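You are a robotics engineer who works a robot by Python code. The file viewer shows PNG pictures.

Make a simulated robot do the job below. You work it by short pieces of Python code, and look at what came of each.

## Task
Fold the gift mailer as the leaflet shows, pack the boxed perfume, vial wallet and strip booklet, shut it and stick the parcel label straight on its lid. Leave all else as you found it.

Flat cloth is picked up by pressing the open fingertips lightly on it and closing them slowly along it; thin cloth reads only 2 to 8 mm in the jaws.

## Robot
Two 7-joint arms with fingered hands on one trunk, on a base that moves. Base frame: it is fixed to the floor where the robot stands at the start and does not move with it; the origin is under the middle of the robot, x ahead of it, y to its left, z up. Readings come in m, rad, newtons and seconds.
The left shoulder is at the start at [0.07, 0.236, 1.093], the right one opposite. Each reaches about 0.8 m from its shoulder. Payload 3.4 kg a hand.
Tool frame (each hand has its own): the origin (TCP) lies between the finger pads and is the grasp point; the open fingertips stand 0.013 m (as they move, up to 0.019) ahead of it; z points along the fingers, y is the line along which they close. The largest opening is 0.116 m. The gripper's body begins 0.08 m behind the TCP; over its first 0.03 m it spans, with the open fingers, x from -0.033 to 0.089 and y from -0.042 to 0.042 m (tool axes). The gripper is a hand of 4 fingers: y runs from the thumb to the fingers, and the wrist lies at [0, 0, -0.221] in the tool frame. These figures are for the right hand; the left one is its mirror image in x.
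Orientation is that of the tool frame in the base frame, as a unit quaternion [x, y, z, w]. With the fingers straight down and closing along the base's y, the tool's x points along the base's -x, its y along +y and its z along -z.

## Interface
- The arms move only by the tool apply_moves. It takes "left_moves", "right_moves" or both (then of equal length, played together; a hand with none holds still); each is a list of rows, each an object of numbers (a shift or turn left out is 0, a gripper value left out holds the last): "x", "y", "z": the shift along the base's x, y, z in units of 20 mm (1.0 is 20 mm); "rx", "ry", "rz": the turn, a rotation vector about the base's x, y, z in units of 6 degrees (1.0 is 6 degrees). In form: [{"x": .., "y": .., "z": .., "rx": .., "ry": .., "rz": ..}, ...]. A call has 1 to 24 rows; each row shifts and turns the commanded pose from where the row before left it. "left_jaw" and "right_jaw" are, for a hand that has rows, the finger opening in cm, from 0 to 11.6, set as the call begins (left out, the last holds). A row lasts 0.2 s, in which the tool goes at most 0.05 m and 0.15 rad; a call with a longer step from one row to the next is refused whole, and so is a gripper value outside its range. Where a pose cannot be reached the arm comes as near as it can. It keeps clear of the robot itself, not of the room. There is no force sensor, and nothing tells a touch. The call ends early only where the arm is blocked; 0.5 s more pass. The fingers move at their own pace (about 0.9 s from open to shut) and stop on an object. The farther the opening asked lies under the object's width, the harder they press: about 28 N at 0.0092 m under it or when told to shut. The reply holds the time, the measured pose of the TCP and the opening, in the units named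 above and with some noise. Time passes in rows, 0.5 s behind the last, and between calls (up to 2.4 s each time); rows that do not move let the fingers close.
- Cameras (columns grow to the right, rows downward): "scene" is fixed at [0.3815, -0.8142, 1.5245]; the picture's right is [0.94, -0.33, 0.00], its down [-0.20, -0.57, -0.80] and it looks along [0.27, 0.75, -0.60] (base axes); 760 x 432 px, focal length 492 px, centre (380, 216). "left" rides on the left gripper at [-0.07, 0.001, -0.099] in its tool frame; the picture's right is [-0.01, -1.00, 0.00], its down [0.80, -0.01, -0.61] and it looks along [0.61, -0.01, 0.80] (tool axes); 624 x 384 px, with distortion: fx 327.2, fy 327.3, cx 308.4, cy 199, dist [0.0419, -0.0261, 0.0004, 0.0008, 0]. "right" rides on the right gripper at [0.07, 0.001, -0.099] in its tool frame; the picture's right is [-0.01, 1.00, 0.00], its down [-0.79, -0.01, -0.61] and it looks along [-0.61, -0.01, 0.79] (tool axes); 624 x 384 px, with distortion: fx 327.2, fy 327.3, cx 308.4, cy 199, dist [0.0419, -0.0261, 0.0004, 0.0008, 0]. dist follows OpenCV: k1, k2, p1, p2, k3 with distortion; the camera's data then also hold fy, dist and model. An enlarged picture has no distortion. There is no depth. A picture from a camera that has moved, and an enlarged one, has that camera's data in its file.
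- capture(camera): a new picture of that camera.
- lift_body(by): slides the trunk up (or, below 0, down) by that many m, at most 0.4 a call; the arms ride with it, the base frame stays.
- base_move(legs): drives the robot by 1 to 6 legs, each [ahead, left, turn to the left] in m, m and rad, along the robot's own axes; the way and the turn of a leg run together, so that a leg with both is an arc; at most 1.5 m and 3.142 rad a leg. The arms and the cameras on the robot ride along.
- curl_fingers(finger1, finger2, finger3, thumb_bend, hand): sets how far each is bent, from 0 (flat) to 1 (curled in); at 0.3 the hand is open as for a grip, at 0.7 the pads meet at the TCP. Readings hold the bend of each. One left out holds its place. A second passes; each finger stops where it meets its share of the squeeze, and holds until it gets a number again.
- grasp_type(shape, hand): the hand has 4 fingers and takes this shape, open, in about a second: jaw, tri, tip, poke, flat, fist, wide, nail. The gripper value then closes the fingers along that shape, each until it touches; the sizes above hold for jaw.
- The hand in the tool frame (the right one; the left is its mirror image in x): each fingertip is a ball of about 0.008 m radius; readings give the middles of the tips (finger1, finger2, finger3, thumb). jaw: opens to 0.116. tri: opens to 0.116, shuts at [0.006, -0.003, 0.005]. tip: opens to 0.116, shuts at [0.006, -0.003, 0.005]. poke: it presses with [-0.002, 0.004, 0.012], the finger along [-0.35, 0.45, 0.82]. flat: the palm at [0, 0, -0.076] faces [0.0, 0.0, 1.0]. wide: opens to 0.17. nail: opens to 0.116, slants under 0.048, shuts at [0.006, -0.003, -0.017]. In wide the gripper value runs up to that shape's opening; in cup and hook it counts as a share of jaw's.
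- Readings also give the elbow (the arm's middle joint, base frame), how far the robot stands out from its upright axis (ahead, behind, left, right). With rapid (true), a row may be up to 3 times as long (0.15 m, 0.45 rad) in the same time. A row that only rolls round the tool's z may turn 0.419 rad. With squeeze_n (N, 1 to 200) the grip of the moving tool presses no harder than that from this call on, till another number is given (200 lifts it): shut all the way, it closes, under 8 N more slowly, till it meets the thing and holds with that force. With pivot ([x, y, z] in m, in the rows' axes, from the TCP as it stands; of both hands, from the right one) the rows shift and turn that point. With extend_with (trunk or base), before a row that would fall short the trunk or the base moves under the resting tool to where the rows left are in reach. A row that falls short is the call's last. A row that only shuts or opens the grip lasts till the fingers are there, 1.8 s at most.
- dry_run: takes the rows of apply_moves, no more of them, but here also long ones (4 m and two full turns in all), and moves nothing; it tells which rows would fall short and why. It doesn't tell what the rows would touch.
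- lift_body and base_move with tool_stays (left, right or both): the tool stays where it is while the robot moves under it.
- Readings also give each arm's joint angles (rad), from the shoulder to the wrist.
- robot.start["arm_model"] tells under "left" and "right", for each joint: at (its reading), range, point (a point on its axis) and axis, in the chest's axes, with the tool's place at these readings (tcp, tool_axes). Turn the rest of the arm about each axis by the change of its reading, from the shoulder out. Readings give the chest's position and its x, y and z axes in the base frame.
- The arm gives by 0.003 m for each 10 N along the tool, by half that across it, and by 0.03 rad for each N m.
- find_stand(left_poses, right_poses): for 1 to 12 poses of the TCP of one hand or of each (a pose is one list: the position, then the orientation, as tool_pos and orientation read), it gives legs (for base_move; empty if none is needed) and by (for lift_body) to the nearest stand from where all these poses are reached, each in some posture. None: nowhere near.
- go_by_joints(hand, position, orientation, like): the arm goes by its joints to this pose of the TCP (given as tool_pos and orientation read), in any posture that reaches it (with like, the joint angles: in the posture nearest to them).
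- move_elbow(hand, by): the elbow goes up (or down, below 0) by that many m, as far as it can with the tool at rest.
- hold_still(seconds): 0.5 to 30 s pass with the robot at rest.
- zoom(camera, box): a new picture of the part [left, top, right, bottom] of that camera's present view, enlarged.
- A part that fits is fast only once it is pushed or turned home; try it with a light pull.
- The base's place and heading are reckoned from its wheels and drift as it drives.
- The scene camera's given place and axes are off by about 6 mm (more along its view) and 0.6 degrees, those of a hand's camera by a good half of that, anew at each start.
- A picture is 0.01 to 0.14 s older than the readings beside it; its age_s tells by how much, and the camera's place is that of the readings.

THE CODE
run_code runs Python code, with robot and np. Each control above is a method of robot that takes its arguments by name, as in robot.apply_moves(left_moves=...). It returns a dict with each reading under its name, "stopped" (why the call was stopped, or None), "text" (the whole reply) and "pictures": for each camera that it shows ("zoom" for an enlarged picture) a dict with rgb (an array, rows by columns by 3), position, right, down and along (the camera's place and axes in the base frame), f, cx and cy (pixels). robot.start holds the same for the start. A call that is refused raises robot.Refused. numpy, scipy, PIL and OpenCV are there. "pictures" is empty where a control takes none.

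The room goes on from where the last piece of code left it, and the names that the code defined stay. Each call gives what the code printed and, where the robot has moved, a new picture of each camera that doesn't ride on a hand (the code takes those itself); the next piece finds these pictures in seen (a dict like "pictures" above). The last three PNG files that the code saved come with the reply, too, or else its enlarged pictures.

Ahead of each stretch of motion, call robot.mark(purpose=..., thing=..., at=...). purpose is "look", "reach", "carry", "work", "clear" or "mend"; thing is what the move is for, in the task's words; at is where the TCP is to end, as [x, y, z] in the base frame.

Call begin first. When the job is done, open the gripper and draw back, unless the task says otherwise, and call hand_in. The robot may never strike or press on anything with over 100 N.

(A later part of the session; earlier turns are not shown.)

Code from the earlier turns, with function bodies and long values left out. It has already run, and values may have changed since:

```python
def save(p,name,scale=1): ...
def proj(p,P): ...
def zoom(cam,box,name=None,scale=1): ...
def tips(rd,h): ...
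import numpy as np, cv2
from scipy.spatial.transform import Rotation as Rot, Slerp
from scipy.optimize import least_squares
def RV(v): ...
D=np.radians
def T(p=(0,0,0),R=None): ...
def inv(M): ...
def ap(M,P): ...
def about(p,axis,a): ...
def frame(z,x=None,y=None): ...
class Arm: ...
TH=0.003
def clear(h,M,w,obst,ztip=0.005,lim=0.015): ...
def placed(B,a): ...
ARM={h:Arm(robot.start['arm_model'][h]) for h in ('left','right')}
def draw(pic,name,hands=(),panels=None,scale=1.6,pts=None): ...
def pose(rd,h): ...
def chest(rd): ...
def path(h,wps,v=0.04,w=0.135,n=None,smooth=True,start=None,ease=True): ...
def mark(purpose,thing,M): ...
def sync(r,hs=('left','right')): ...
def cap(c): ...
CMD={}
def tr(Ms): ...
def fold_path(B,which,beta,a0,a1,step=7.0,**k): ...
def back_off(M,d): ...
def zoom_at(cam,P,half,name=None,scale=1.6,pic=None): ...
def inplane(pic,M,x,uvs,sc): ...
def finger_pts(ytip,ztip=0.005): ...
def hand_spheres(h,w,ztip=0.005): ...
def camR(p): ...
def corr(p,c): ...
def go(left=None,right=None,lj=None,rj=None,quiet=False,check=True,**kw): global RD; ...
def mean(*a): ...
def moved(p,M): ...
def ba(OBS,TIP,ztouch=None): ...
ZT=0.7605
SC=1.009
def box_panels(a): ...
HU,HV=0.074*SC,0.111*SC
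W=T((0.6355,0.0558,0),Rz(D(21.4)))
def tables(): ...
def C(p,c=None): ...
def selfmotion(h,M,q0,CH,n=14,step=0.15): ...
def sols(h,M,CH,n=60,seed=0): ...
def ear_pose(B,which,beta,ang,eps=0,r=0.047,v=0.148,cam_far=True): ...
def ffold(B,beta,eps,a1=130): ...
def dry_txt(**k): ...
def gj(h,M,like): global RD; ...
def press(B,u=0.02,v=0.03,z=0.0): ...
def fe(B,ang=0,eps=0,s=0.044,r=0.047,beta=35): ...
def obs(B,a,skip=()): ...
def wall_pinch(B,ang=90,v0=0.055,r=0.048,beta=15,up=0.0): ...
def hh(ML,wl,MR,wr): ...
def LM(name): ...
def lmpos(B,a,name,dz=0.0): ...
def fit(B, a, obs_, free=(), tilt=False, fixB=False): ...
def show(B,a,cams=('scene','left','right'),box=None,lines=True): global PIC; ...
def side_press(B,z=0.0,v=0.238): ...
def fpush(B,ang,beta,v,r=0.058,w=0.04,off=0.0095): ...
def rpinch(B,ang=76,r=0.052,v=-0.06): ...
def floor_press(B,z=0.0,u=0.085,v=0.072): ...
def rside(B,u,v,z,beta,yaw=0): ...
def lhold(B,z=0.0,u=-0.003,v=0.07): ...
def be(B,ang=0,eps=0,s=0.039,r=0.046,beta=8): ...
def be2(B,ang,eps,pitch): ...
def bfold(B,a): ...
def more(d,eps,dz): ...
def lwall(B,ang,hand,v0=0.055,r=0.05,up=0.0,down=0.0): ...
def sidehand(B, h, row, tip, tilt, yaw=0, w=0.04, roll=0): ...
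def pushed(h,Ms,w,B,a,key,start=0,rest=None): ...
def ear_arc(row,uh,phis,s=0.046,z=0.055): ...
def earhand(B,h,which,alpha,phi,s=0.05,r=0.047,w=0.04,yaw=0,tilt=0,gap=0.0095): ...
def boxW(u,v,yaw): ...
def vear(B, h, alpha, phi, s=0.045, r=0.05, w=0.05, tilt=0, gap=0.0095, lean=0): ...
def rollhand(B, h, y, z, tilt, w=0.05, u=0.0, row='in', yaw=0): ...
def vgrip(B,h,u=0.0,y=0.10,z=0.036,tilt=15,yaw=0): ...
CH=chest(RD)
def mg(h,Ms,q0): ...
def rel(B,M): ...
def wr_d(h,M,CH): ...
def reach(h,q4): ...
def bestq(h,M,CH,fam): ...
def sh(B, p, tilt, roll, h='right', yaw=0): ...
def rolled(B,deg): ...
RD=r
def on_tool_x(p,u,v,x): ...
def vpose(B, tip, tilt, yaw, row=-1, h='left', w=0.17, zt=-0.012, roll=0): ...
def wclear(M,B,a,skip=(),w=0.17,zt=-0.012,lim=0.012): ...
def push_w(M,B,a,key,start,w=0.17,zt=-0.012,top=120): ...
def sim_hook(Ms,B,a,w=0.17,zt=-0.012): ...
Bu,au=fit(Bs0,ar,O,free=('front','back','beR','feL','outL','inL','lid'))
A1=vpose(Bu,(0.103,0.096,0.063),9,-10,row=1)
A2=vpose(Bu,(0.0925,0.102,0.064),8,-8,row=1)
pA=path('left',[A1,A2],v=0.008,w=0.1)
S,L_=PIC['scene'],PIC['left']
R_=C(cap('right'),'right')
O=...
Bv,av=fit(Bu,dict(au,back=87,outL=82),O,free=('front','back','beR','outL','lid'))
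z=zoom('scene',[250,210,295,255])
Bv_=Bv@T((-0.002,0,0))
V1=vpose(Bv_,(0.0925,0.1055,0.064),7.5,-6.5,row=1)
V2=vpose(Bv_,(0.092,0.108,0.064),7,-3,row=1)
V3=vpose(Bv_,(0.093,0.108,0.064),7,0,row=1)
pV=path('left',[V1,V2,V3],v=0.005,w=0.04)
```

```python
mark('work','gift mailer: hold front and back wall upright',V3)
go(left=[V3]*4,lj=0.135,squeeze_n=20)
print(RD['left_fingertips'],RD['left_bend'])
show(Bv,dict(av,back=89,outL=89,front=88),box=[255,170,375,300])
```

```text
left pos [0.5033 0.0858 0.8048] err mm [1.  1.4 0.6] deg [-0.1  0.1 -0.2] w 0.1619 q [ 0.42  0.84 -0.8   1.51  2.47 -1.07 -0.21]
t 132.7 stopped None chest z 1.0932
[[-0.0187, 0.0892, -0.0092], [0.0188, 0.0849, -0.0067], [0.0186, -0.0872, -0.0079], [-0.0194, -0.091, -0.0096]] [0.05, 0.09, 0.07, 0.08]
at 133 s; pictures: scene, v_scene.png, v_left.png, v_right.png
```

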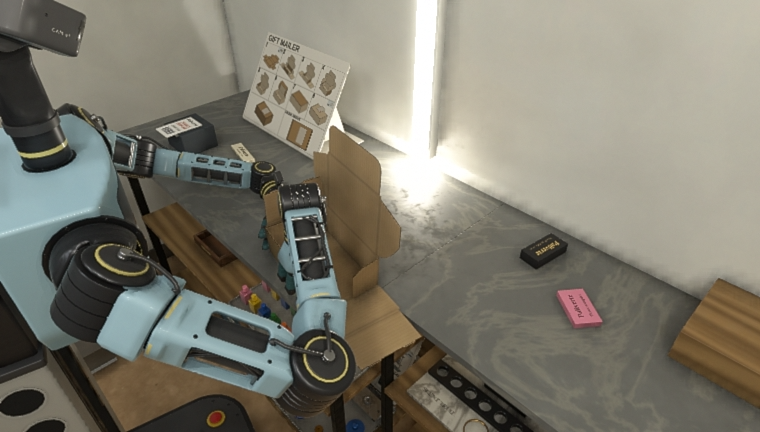

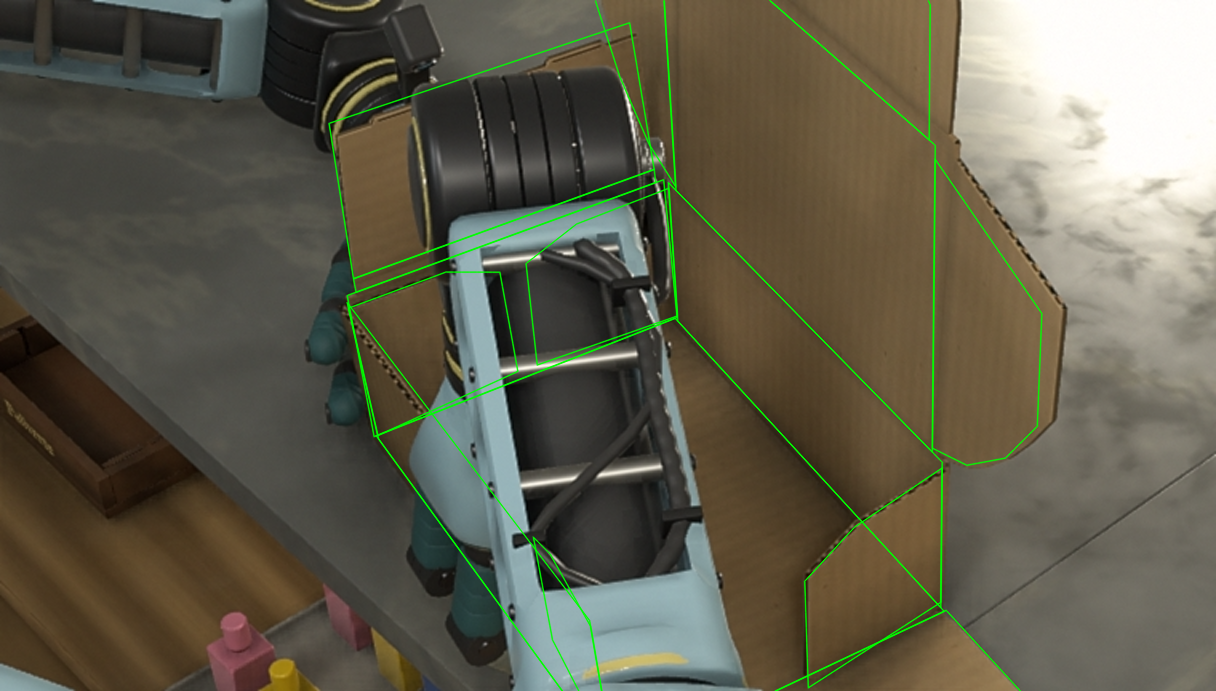

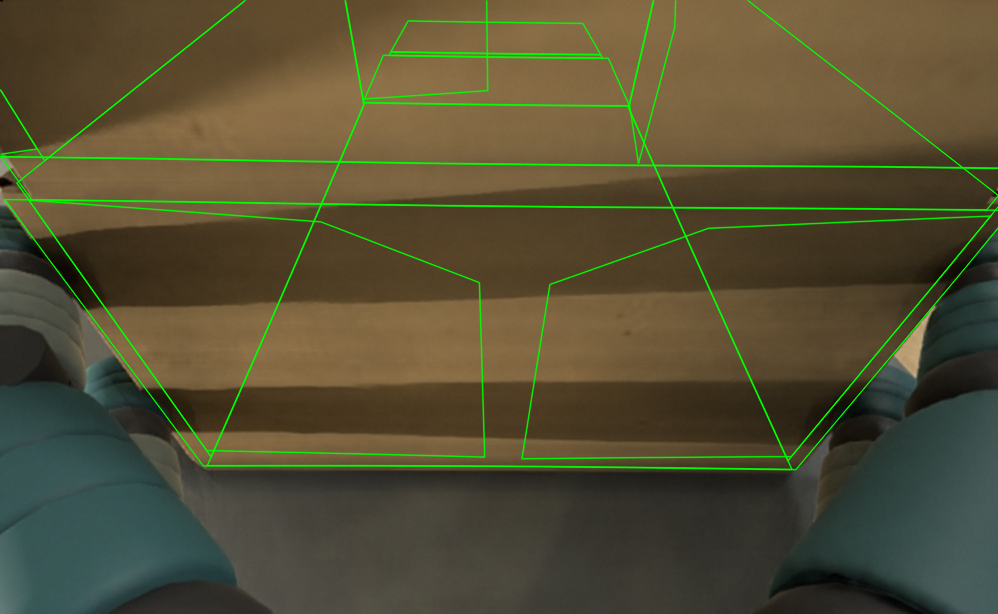

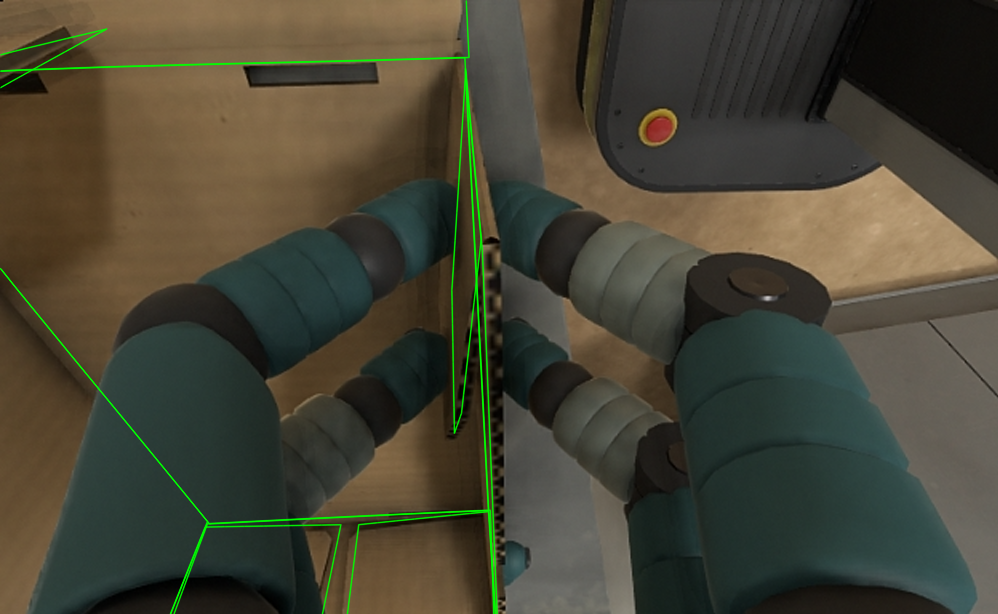

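```python
av=dict(av,back=87.5,outL=91,inL=0,front=86.5,feR=92,beR=81,lid=-1,inR=0)
def ontip(B,h,th,gam,rho,off=0.0105):
    # (y,z) of a fingertip on the outer face of the inner panel, rho from the spine's inner crease
    k='L' if h=='left' else 'R'; sd=1 if h=='left' else -1
    M=box_panels({'out'+k:th,'in'+k:gam})['in'+k][0]; P=ap(M,[0,sd*(0.198*SC+rho),-off]); return abs(P[1]),P[2]
def rh(B,h,th,gam,rho,b,w=0.05,u=-0.008,off=0.0105):
    y,z=ontip(B,h,th,gam,rho,off); return rollhand(B,h,y,z,b,w=w,u=u)
def push_a(h,M,w,B,a,key,lo,top):
    k=key[-1]; ang=top
    while ang>lo:
        pl_=placed(B,{**a,key:ang}); ks=('out'+k,'sp'+k,'in'+k) if key.startswith('out') else ('in'+k,)
        if clear(h,M,w,{n:pl_[n] for n in ks},lim=0.0): break
        ang-=1
    return ang
R0=CMD['right']
r1=Bv@T((0.002,-0.004,0.035))@inv(Bv)@R0
r2=sh(Bv,(-0.07,-0.135,0.125),72,165)
r3=sh(Bv,(-0.03,-0.27,0.08),38,115)
r4=rollhand(Bv,'right',0.305,0.0,12,u=-0.012)
r5=rollhand(Bv,'right',0.29,-0.022,6,u=-0.012)
r6=rh(Bv,'right',-8,0,0.062,5,u=-0.012)
pR=[R0]+path('right',[r1,r2,r3,r4,r5,r6],v=0.035,w=0.2); 
for M in pR: print(rel(Bv,M),round(wr_d('right',M,CH),3),clear('right',M,0.05,obs(Bv,av)))
up=[rh(Bv,'right',th,0,0.06,b,u=-0.011) for th,b in ((0,6),(10,8),(22,10))]
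pR2=path('right',up,v=0.018,start=r6)
print([push_a('right',M,0.05,Bv,av,'outR',-5,60) for M in pR2])
print(dry_txt(right=pR+pR2)); o,qs=mg('right',pR+pR2,np.array(RD['right_joint angles'])); print(o,np.round(qs[-1],2))
```

```text
[-0.084 -0.079  0.048] z[-0.03  0.1  -0.99] 0.343 [('feR', 'f+1-1_1', -1)]
[-0.083 -0.081  0.068] z[-0.03  0.1  -0.99] 0.339 [('feR', 'f+1-1_1', -1)]
[-0.08  -0.092  0.099] z[-0.03  0.12 -0.99] 0.333 [('feR', 'f+1-1_2', 7)]
[-0.074 -0.118  0.12 ] z[-0.    0.24 -0.97] 0.32 []
[-0.067 -0.147  0.125] z[-0.01  0.35 -0.94] 0.325 []
[-0.059 -0.175  0.121] z[-0.03  0.44 -0.9 ] 0.341 []
[-0.052 -0.202  0.114] z[-0.04  0.54 -0.84] 0.361 []
[-0.044 -0.226  0.105] z[-0.04  0.62 -0.78] 0.384 []
[-0.037 -0.25   0.094] z[-0.02  0.71 -0.71] 0.409 []
[-0.03  -0.271  0.08 ] z[ 0.    0.79 -0.61] 0.437 []
[-0.023 -0.289  0.056] z[ 0.01  0.86 -0.51] 0.474 []
[-0.017 -0.304  0.026] z[ 0.    0.91 -0.41] 0.513 []
[-0.013 -0.314 -0.006] z[-0.    0.95 -0.3 ] 0.553 []
[-0.012 -0.314 -0.039] z[ 0.    0.99 -0.17] 0.59 []
[-0.012 -0.287 -0.059] z[ 0.    1.   -0.09] 0.6 []
[-0.012 -0.267 -0.062] z[-0.    1.   -0.09] 0.593 [('inR', 'f-1+1_1', 10)]
[-2, 4, 9, 14, 19, 22]
right hand would fall short: row 14, 15, 16, 17 (row 14: the arm is stretched; short by 0.007 m and 0.035 rad; another posture of the arm reaches the last pose; with extend_with the robot looks for a place from which the rows are 
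['j4:0.43', 'j4:0.42', 'j4:0.39', 'j4:0.34', 'j4:0.36', 'j4:0.43', 'j4:0.51', 'j4:0.62', 'j6:0.65', 'j6:0.53', 'j6:0.44', 'j6:0.34', 'j6:0.22', 'j6:0.01!', 'j6:0.02!', 'j6:0.05!', 'j4:0.02!', 'j4:0.00!', 'j1:0.00!', 'j1:0.00!', 'j1:0.00!', 'j1:0.00!'] [ 2.97 -0.37 -0.02  0.03  1.6  -2.01 -3.  ]
at 133 s; pictures: scene
```

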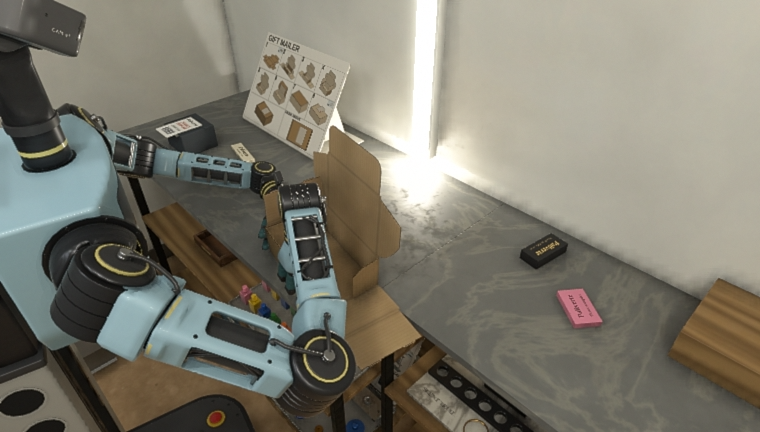

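```python
def yawed(M,B,h,deg,w=0.05):
    # turn about the vertical through the upper tips so the fingers point toward the lid
    sd=1 if h=='left' else -1; ys=np.sign(M[2,1]); P=ap(M,[0,ys*(w/2+0.008),0.005])
    return about(P,(0,0,1),D(sd*deg))@M
r3=sh(Bv,(-0.035,-0.262,0.085),42,115,yaw=-10)
r4=yawed(rollhand(Bv,'right',0.308,0.012,22,u=-0.015),Bv,'right',18)
r5=yawed(rollhand(Bv,'right',0.292,-0.03,14,u=-0.015),Bv,'right',20)
r6=yawed(rollhand(Bv,'right',0.258,-0.033,12,u=-0.015),Bv,'right',20)
pR=[R0]+path('right',[r1,r2,r3,r4,r5,r6],v=0.032,w=0.2); 
for M in pR: print(rel(Bv,M),round(wr_d('right',M,CH),3),clear('right',M,0.05,obs(Bv,av),lim=0.02))
up=[yawed(rh(Bv,'right',th,0,0.06,b,u=-0.014),Bv,'right',yw) for th,b,yw in ((-2,12,19),(10,13,16),(22,15,12))]
pR2=path('right',up,v=0.018,start=r6)
print([push_a('right',M,0.05,Bv,av,'outR',-5,60) for M in pR2])
print(dry_txt(right=pR+pR2)); o,qs=mg('right',pR+pR2,np.array(RD['right_joint angles'])); print(o,np.round(qs[-1],2))
```

```text
[-0.084 -0.079  0.048] z[-0.03  0.1  -0.99] 0.343 [('front', 'f+1-1_2', 16), ('feR', 'f+1-1_1', -1)]
[-0.083 -0.081  0.066] z[-0.03  0.1  -0.99] 0.34 [('front', 'f+1-1_2', 18), ('feR', 'f+1-1_1', -1)]
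[-0.08  -0.09   0.095] z[-0.03  0.11 -0.99] 0.335 [('feR', 'f+1-1_2', 3)]
[-0.075 -0.112  0.116] z[-0.01  0.21 -0.98] 0.323 []
[-0.069 -0.139  0.125] z[-0.    0.32 -0.95] 0.321 []
[-0.062 -0.164  0.123] z[-0.02  0.41 -0.91] 0.332 []
[-0.056 -0.186  0.119] z[-0.01  0.48 -0.88] 0.343 []
[-0.05  -0.207  0.112] z[ 0.01  0.55 -0.83] 0.355 []
[-0.045 -0.226  0.104] z[ 0.04  0.62 -0.78] 0.367 []
[-0.039 -0.246  0.094] z[ 0.09  0.68 -0.72] 0.381 []
[-0.034 -0.267  0.082] z[ 0.14  0.75 -0.65] 0.399 []
[-0.028 -0.289  0.062] z[ 0.19  0.79 -0.58] 0.424 []
[-0.024 -0.307  0.037] z[ 0.22  0.83 -0.52] 0.451 []
[-0.021 -0.32   0.009] z[ 0.26  0.86 -0.44] 0.478 []
[-0.02  -0.324 -0.021] z[ 0.29  0.89 -0.36] 0.505 [('inR', 'f+1+1_2', 19)]
[-0.02  -0.314 -0.051] z[ 0.32  0.9  -0.28] 0.525 [('inR', 'f+1+1_2', 19)]
[-0.019 -0.288 -0.063] z[ 0.33  0.92 -0.22] 0.529 [('inR', 'f+1+1_1', 14)]
[-0.019 -0.269 -0.064] z[ 0.33  0.92 -0.21] 0.522 [('inR', 'f+1+1_1', 5)]
[1, 5, 10, 15, 20, 24]
every row is in reach
['j4:0.43', 'j4:0.42', 'j4:0.40', 'j4:0.35', 'j4:0.34', 'j4:0.39', 'j4:0.44', 'j4:0.49', 'j4:0.54', 'j4:0.60', 'j4:0.69', 'j6:0.62', 'j6:0.58', 'j6:0.54', 'j6:0.49', 'j6:0.45', 'j6:0.46', 'j6:0.49', 'j6:0.49', 'j6:0.48', 'j6:0.48', 'j6:0.47', 'j6:0.47', 'j6:0.47'] [ 0.06  0.68  0.04  1.34  1.99 -1.54 -1.66]
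at 133 s; pictures: scene
```

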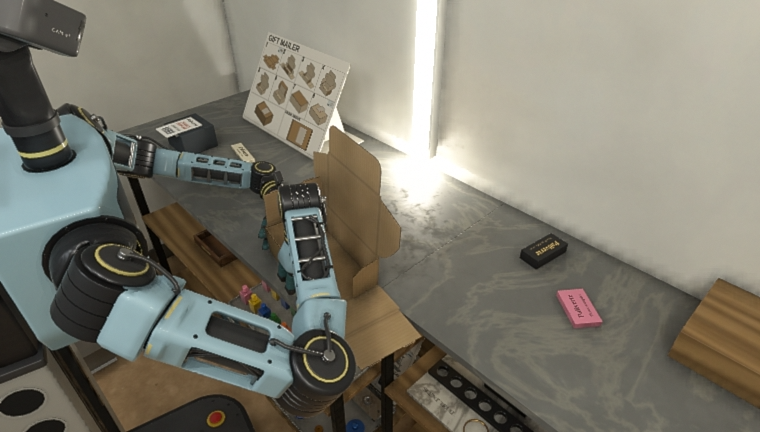

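```python
Lh=T((0,0,-0.0025))@CMD['left']
mark('reach','gift mailer: right side wall',r6)
go(left=[Lh],right=pR,rj=0.05,rapid=True)
print(RD['left_fingertips'])
show(Bv,av,box=[240,150,440,400])
```

```text
left pos [0.5032 0.0837 0.8024] err mm [ 0.9 -0.7  0.7] deg [ 0.   0.1 -0.3] w 0.1615 q [ 0.42  0.84 -0.8   1.51  2.47 -1.07 -0.21]
right pos [ 0.5731 -0.2741  0.696 ] err mm [-0.8  2.4 -0.3] deg [-0.   0.1 -0.2] w 0.0503 q [ 0.1   0.86 -0.47  1.13  2.49 -1.24 -2.05]
t 136.9 stopped None chest z 1.0931
[[-0.0187, 0.0892, -0.0092], [0.0188, 0.0848, -0.0054], [0.0186, -0.0861, -0.0064], [-0.0194, -0.091, -0.0096]]
at 137 s; pictures: scene, v_scene.png, v_left.png, v_right.png
```

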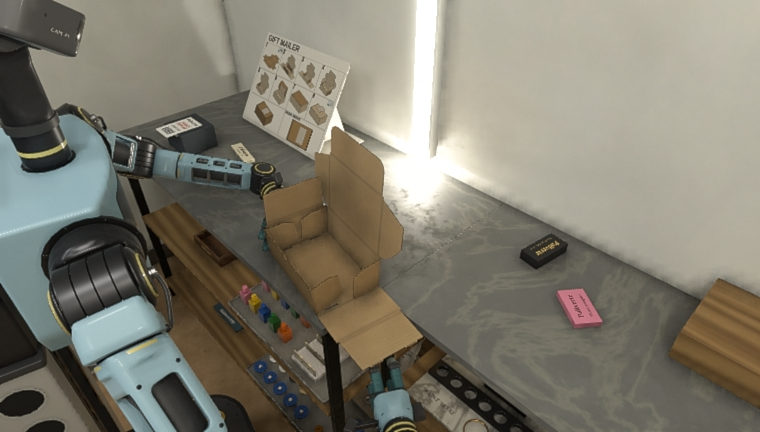

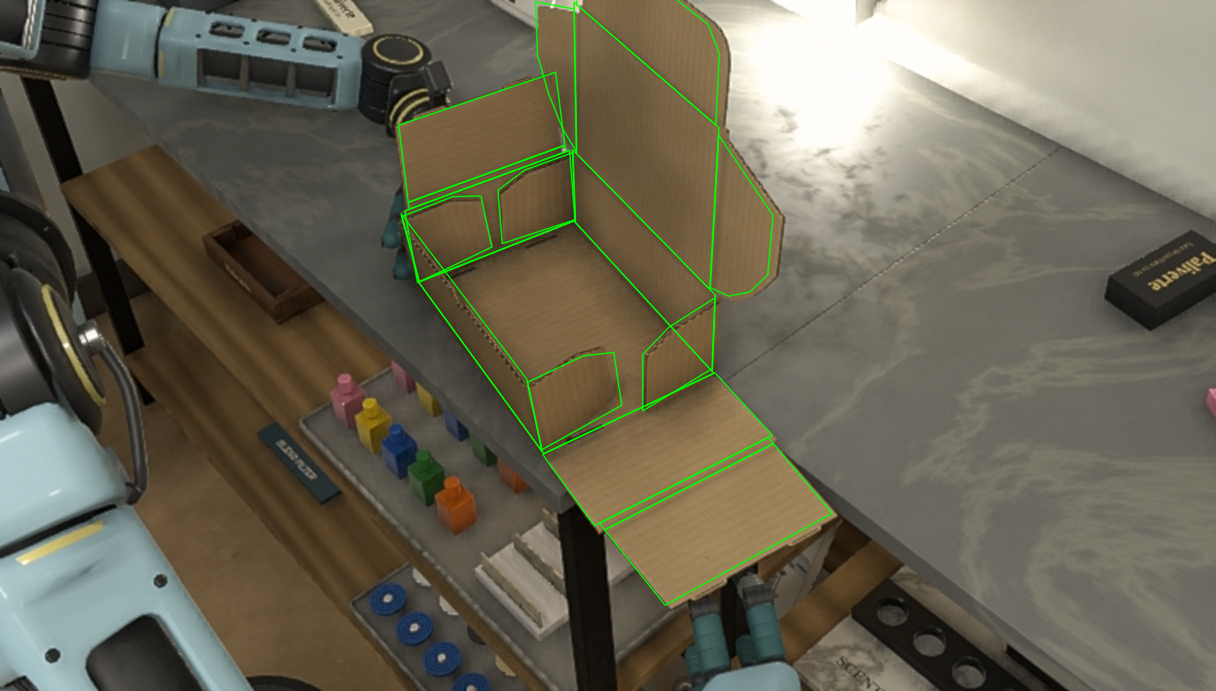

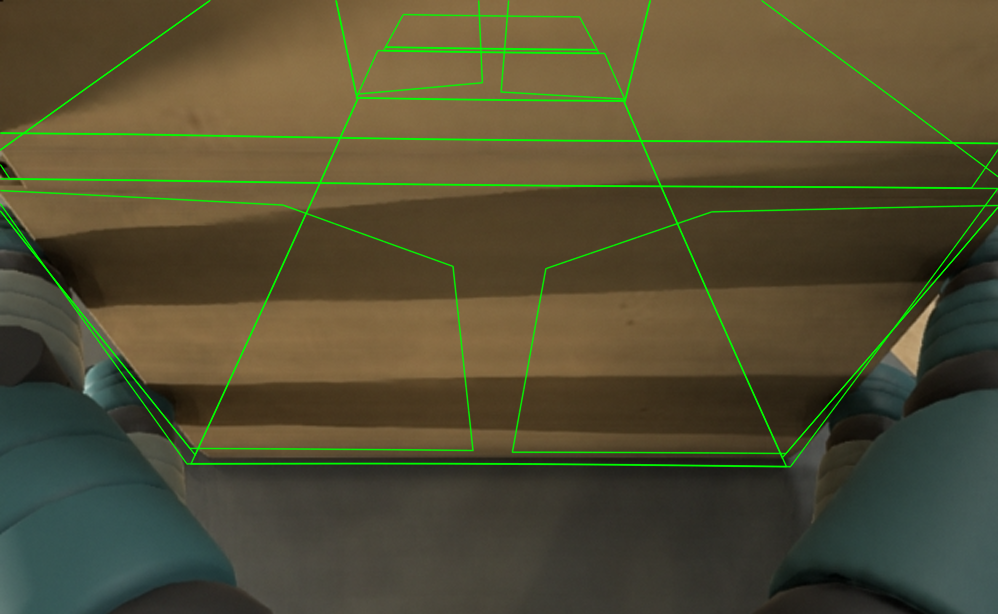

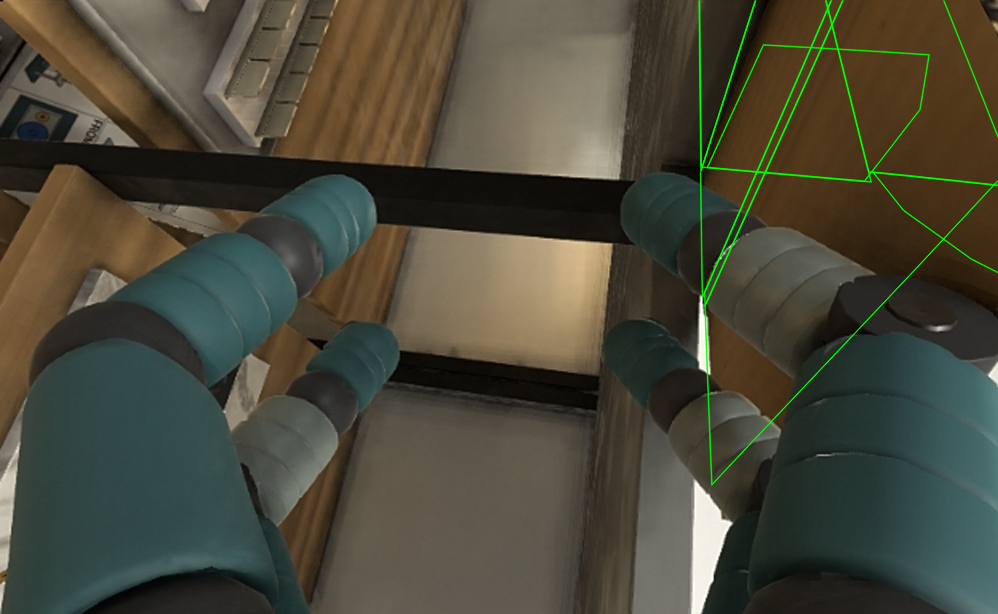

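```python
Bw=Bv@T((0.001,-0.002,0)); aw=dict(av,front=85,feR=96,beR=82,back=87)
up=[yawed(rh(Bw,'right',th,0,0.058,b,u=-0.013),Bw,'right',yw) for th,b,yw in ((-2,12,19),(10,13,16),(22,15,12),(36,17,8),(50,19,4))]
pR2=path('right',up,v=0.02)
print([push_a('right',M,0.05,Bw,aw,'outR',-5,80) for M in pR2]); print([clear('right',M,0.05,obs(Bw,dict(aw,outR=80),skip=('outR','spR','inR'))) for M in pR2])
mark('work','gift mailer: right side wall',pR2[-1])
go(right=pR2)
print(RD['left_fingertips'],RD['right_fingertips'])
aw['outR']=50
show(Bw,aw,box=[240,150,440,400])
```

```text
[1, 7, 13, 19, 25, 32, 38, 45, 50]
[[], [], [], [], [], [], [], [], []]
right pos [ 0.572  -0.2375  0.8346] err mm [ 1.2  1.6 -0.8] deg [-0.  -0.   0.3] w 0.0501 q [ 0.3   1.08 -0.49  1.52  2.37 -1.31 -1.65]
t 139.4 stopped None chest z 1.0936
[[-0.0185, 0.0709, 0.0005], [0.018, 0.0675, 0.0021], [0.0187, -0.0675, 0.0016], [-0.0189, -0.0764, -0.0023]] [[0.0193, 0.0329, 0.0028], [-0.019, 0.0331, 0.0047], [-0.0183, -0.0328, 0.0041], [0.0189, -0.033, 0.0052]]
at 140 s; pictures: scene, v_scene.png, v_left.png, v_right.png
```

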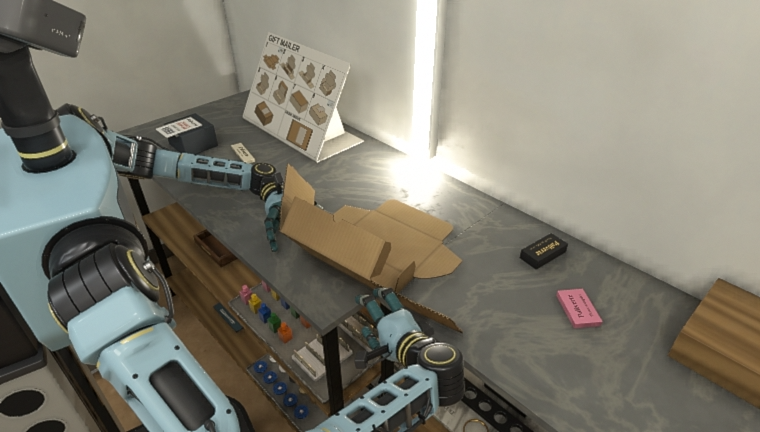

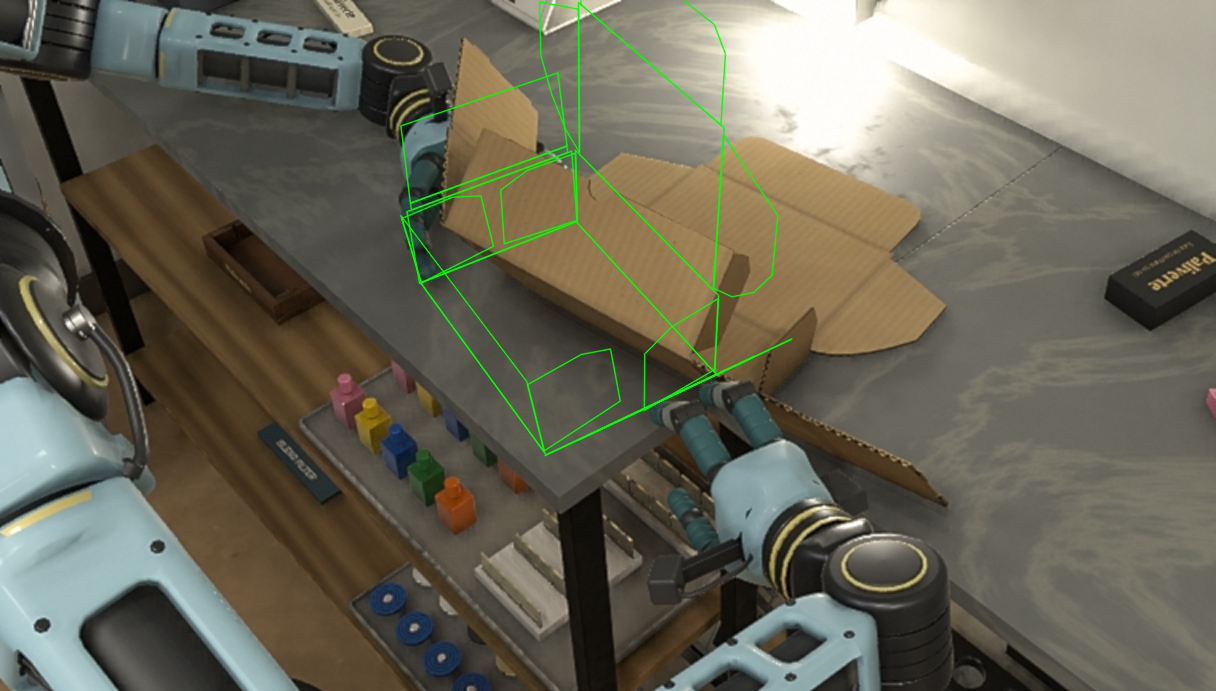

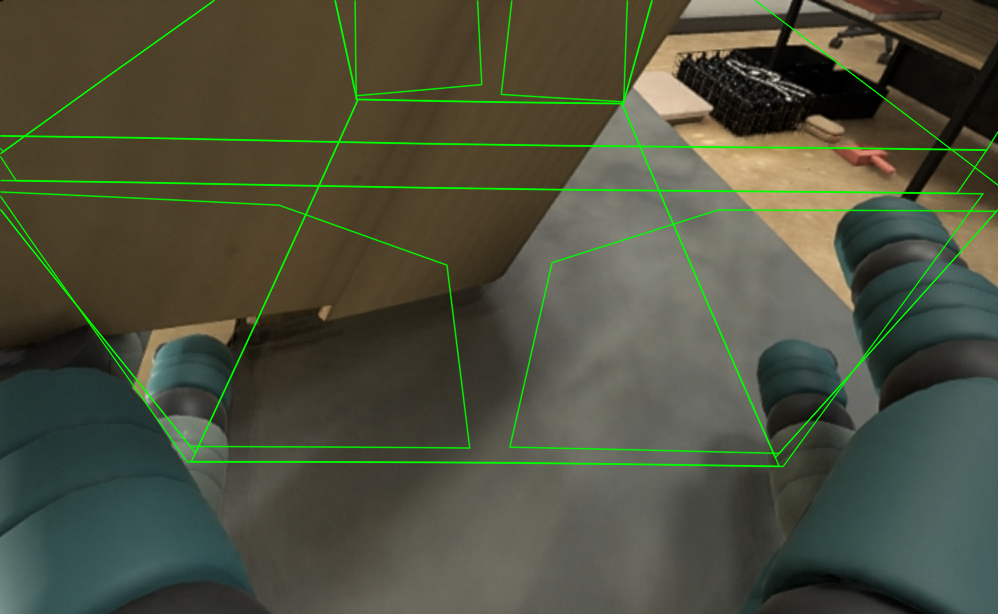

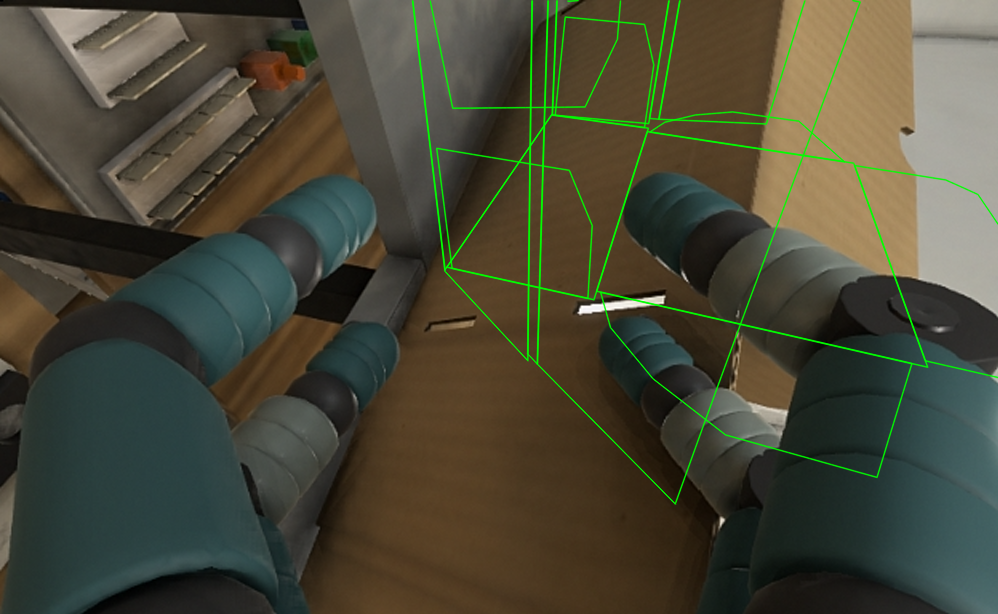

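```python
z1_=zoom('scene',[255,150,485,345]); S=C(z1_,'scene'); draw(S,'v_scene.png',scale=1.6)
L_=C(cap('left'),'left'); draw(L_,'v_left.png'); R_=C(cap('right'),'right'); draw(R_,'v_right.png')
```

```text
at 140 s; pictures: v_scene.png, v_left.png, v_right.png
```

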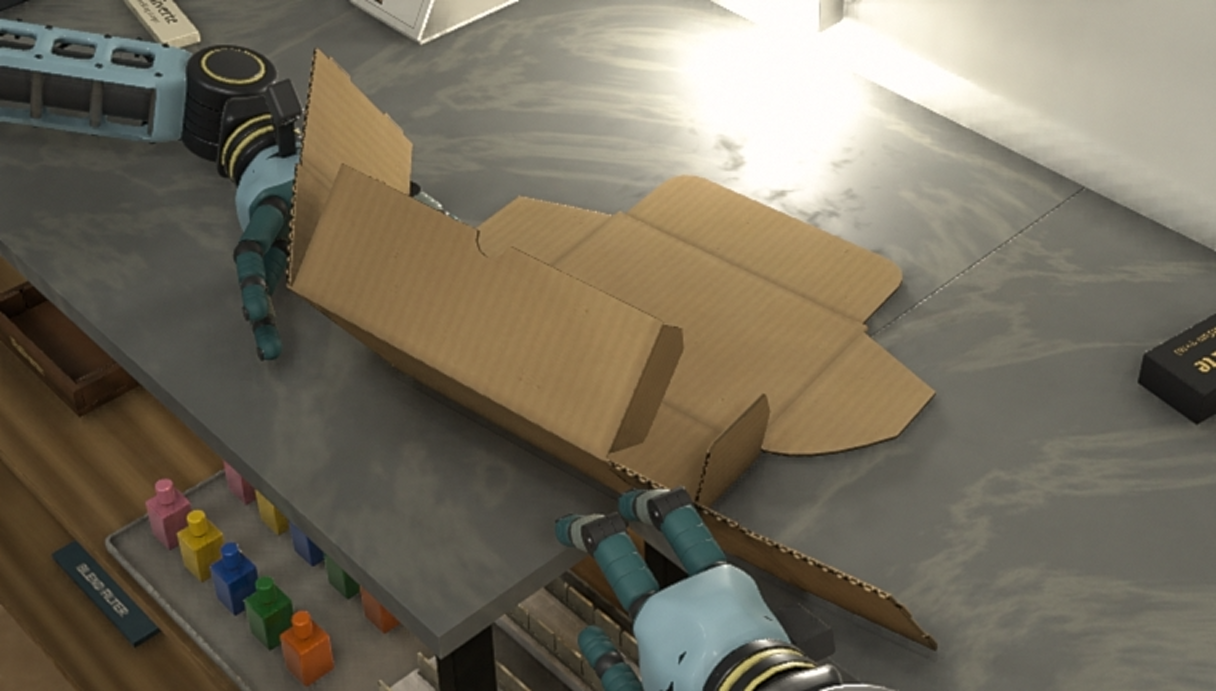

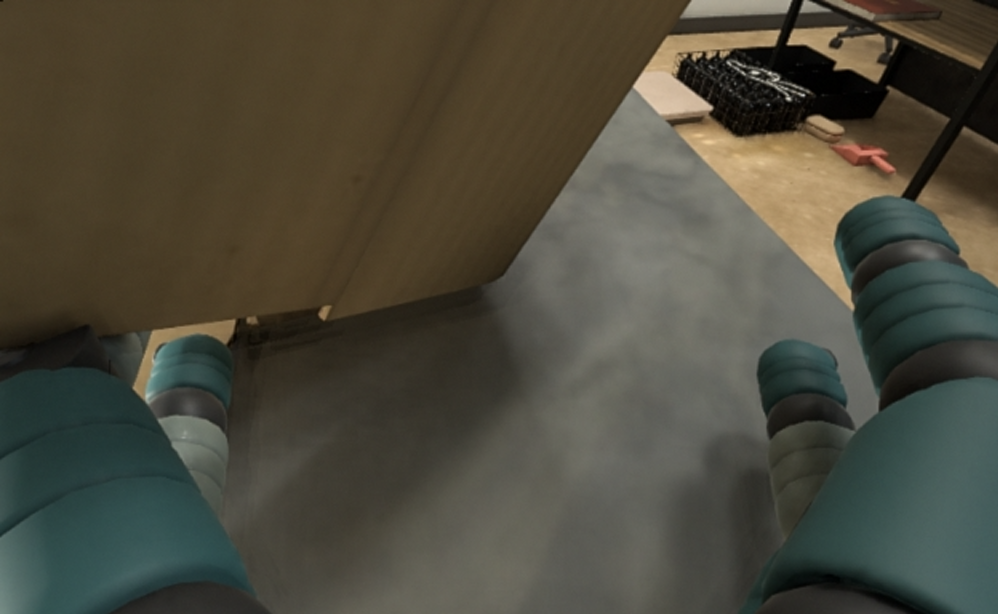

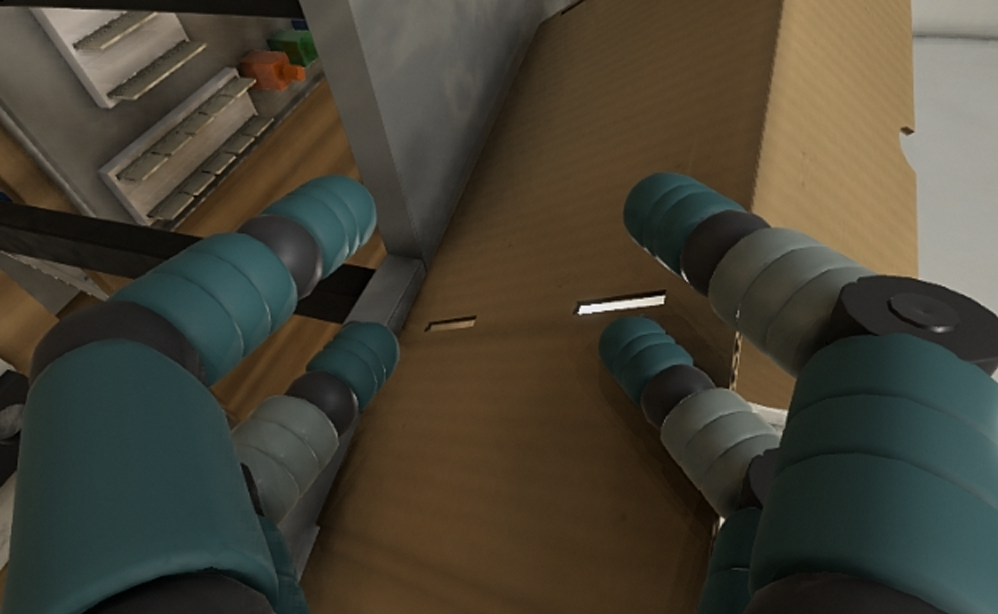

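```python
def fit6(B,a,obs_,free=(),verbose=True):
    def unpack(x):
        b=dict(a); b.update({k:a.get(k,0)+x[6+i]*100 for i,k in enumerate(free)})
        return T(B[:3,3]+x[:3],RV(x[3:6])@B[:3,:3]),b
    def f(x):
        Bn,b=unpack(x); res=[]
        for p,s,n,uv in obs_:
            P=lmpos(Bn,b,n,0.0); res+=list((proj(p,P)[0]-np.array(uv)/s)/p['f']*np.linalg.norm(P-p['position'])*1000)
        return np.array(res+list(x[:6]*3)+list(x[6:]*0.3))
    s=least_squares(f,np.zeros(6+len(free)),x_scale=0.01,loss='soft_l1',f_scale=3); Bn,b=unpack(s.x)
    e=np.hypot(*s.fun[:2*len(obs_)].reshape(-1,2).T); w=inv(W)@Bn
    if verbose:
        print('box W',np.round(w[:3,3]-[0,0,ZT],4),'yaw/pitch/roll',np.round(Rot.from_matrix(w[:3,:3]).as_euler('ZYX',degrees=True),1),{k:round(float(v),1) for k,v in b.items()})
        print('resid',[(o[2],round(float(x),1)) for o,x in zip(obs_,e)])
    return Bn,b
O=[(S,1.6,n,uv) for n,uv in dict(frontTopL=(343,165),frontTopR=(662,323),floorFL=(291,287),floorFR=(611,457),notchL=(477,231),notchR=(513,248),lidTopL=(622,213),lidTopR=(866,325),wingAL=(520,197),wingAR=(934,392),wingBR=(897,437),beAR=(765,395),beLowR=(709,447),floorBR=(700,503),inFL=(316,49),inBL=(411,147),inFR=(893,598),inBR=(936,648),feLowR=(641,442),feAR=(682,356)).items()]
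O+=[(R_,1.6,'slotFR',(620,302)),(R_,1.6,'slotBR',(451,324)),(L_,1.6,'floorBL',(503,276)),(L_,1.6,'outBL',(329,321))]
B0_=boxW(-0.11,-0.04,12)@about((HU,0,0),(0,1,0),D(50))
Bx,ax_=fit6(B0_,dict(aw,back=50,outL=55,outR=0,front=72,beL=80),O,free=('front','back','lid','outL','inL','outR','inR','beR','feR'))
for c,p in (('scene',S),('left',L_),('right',R_)): draw(p,'v_%s.png'%c,panels=placed(Bx,ax_))
print('L',clear('left',pose(RD,'left'),0.128,obs(Bx,ax_),ztip=0.001,lim=0.03)); print('R',clear('right',pose(RD,'right'),0.05,obs(Bx,ax_),lim=0.03))
for n in ('floorBL','floorBR','floorFL','floorFR','inBR','inFR','inBL','inFL','frontTopL','frontTopR','lidTopL','lidTopR','flapTL','flapTR','wingAR'): print(n,np.round(ap(inv(W),lmpos(Bx,ax_,n))-[0,0,ZT],3))
```

```text
box W [-0.1359 -0.0994  0.0662] yaw/pitch/roll [15.7 56.3  3. ] {'front': 74.0, 'back': 58.4, 'lid': -3.9, 'beR': 81.3, 'inR': 0.0, 'feR': 102.4, 'feL': 87.5, 'beL': 80.0, 'outL': 56.7, 'inL': 3.0, 'outR': 2.4}
resid [('frontTopL', 1.9), ('frontTopR', 1.7), ('floorFL', 2.0), ('floorFR', 2.5), ('notchL', 3.4), ('notchR', 1.4), ('lidTopL', 2.4), ('lidTopR', 1.6), ('wingAL', 0.9), ('wingAR', 1.3), ('wingBR', 0.9), ('beAR', 1.9), ('beLowR', 1.6), ('floorBR', 16.2), ('inFL', 0.8), ('inBL', 1.1), ('inFR', 1.6), ('inBR', 0.3), ('feLowR', 1.2), ('feAR', 2.3), ('slotFR', 1.0), ('slotBR', 2.3), ('floorBL', 2.0), ('outBL', 0.5)]
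L [('table', 'pod', 5), ('back', 'f+1+1_2', 21), ('lid', 'f+1+1_2', 26), ('beL', 'f-1+1_2', 12), ('wingL', 'f+1+1_2', 5), ('outL', 'f-1+1_1', 28), ('spL', 'f-1+1_1', 23), ('inL', 'f-1+1_0', -3)]
R [('floor', 'f-1+1_2', 13), ('front', 'f-1+1_2', 21), ('feR', 'f-1+1_2', 20), ('outR', 'f-1+1_1', 0), ('spR', 'f-1+1_0', 20), ('inR', 'f-1+1_0', 22)]
floorBL [-0.121  0.022  0.008]
floorBR [-0.069 -0.198  0.002]
floorFL [-0.2   -0.     0.132]
floorFR [-0.149 -0.22   0.126]
inBR [-0.029 -0.355  0.006]
inFR [-0.103 -0.376  0.12 ]
inBL [-0.032  0.129  0.091]
inFL [-0.106  0.108  0.206]
frontTopL [-0.151  0.009  0.191]
frontTopR [-0.099 -0.209  0.185]
lidTopL [0.099 0.066 0.006]
lidTopR [ 0.147 -0.139 -0.   ]
flapTL [0.174 0.061 0.003]
flapTR [ 0.212 -0.1   -0.002]
wingAR [ 0.132 -0.212 -0.001]
at 140 s; pictures: v_scene.png, v_left.png, v_right.png
```

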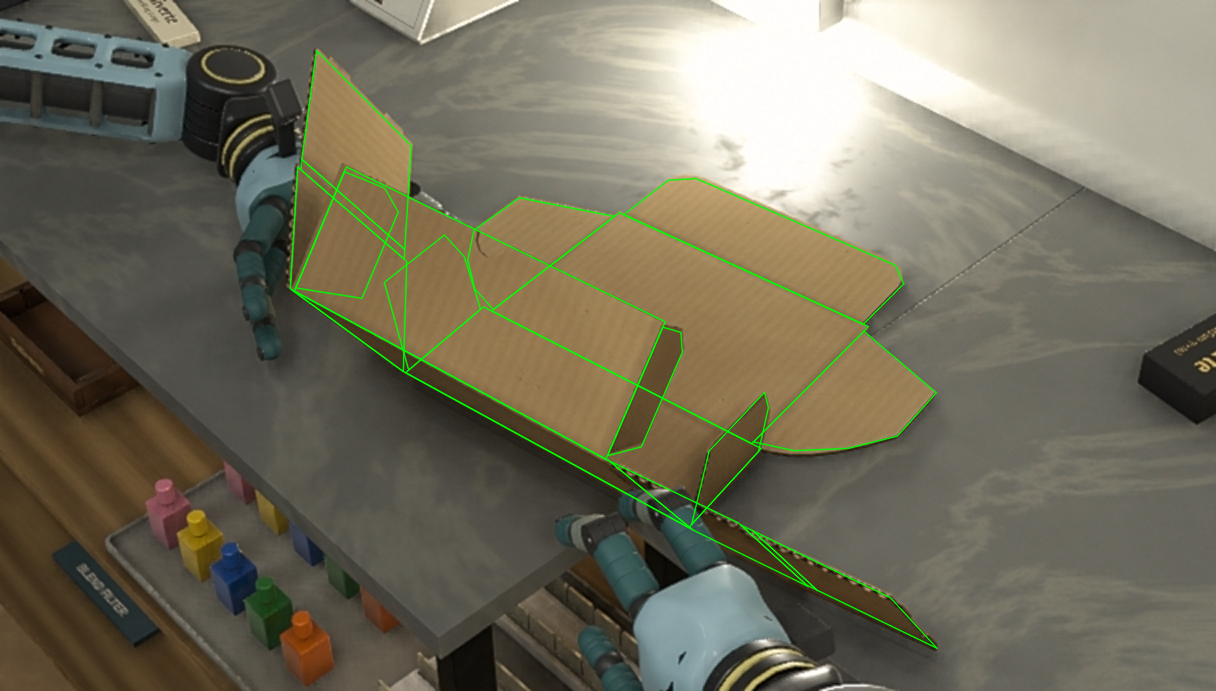

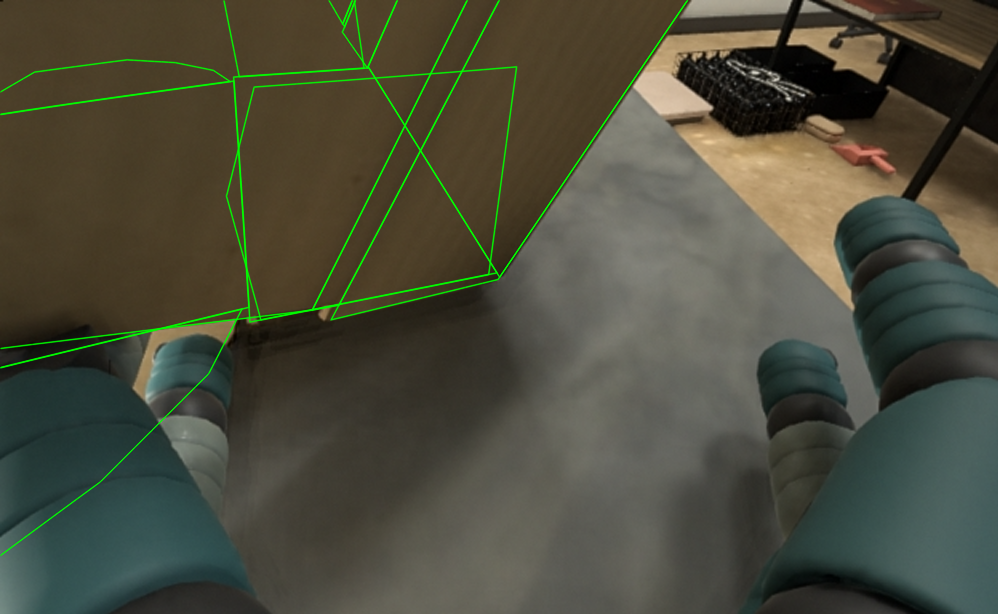

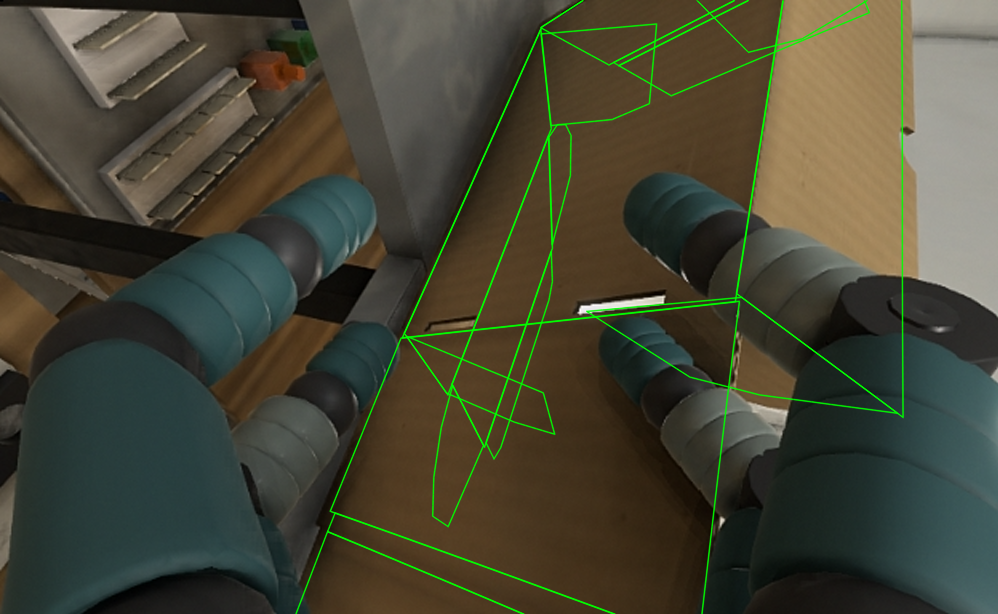

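```python
def wallpose(B,al,v0=0.025,r=0.052,delta=6,tau=0,cam=1):
    # pinch of the front wall; delta: hand turned from the wall's plane toward the outside of the wall; tau: leaning to +v; cam: tool x along cam*v
    a=D(al); P=np.array([-HU-r*np.cos(a),v0,TH/2+r*np.sin(a)])
    b=D(al-delta); z=-np.array([-np.cos(b),0,np.sin(b)])*np.cos(D(tau))-np.array([0,1.,0])*np.sin(D(tau))
    R=frame(z,x=(0,cam,0)); return B@T(P-R[:,2]*0.004,R)
CH=chest(RD); qL=np.array(RD['left_joint angles']); qR=np.array(RD['right_joint angles'])
for dl in (10,18,26):
    for tau in (0,8,15):
        M=wallpose(Bx,74,delta=dl,tau=tau); q,e,a_=ARM['left'].ik(inv(CH)@M,[1.6,0.5,-1.9,1.4,1.5,-1.5,1.2],it=120); m=np.minimum(q-ARM['left'].rng[:,0],ARM['left'].rng[:,1]-q)
        print(dl,tau,np.round(M[:3,2],2),np.round(q,2),'mg j%d %.2f'%(m.argmin()+1,m.min()),'err %.3f %.2f'%(e,a_),round(wr_d('left',M,CH),3),clear('left',M,0.003,obs(Bx,ax_)))
```

```text
10 0 [-0.43 -0.27 -0.86] [ 1.59 -0.01 -1.49  0.93  2.05 -1.78  1.42] mg j6 0.22 err 0.000 0.00 0.541 [('front', 'f+1-1_2', 0)]
10 8 [-0.35 -0.38 -0.86] [ 1.54  0.13 -1.41  1.14  2.02 -1.65  1.49] mg j6 0.35 err 0.000 0.00 0.516 [('front', 'f+1-1_2', -1)]
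10 15 [-0.27 -0.47 -0.84] [ 1.47  0.24 -1.34  1.3   1.96 -1.55  1.55] mg j6 0.46 err 0.000 0.00 0.494 [('front', 'f+1-1_2', -1)]
18 0 [-0.33 -0.19 -0.92] [ 1.65  0.03 -1.53  1.07  2.   -1.71  1.49] mg j6 0.29 err 0.000 0.00 0.525 [('front', 'f+1-1_2', -1)]
18 8 [-0.25 -0.31 -0.92] [ 1.59  0.16 -1.46  1.26  1.95 -1.59  1.55] mg j6 0.41 err 0.000 0.00 0.5 [('front', 'f+1-1_2', -2)]
18 15 [-0.17 -0.4  -0.9 ] [ 1.53  0.26 -1.4   1.41  1.9  -1.49  1.6 ] mg j6 0.51 err 0.000 0.00 0.477 [('front', 'f+1-1_2', -2)]
26 0 [-0.22 -0.12 -0.97] [ 1.7   0.05 -1.57  1.2   1.94 -1.65  1.56] mg j6 0.35 err 0.000 0.00 0.509 [('front', 'f+1-1_2', -1)]
26 8 [-0.14 -0.23 -0.96] [ 1.65  0.17 -1.51  1.37  1.88 -1.54  1.62] mg j6 0.47 err 0.000 0.00 0.483 [('front', 'f+1-1_2', -3)]
26 15 [-0.07 -0.33 -0.94] [ 1.6   0.27 -1.45  1.51  1.82 -1.45  1.66] mg j6 0.56 err 0.000 0.00 0.46 [('front', 'f+1-1_2', -4)]
at 140 s; pictures: none, as the robot has not moved
```

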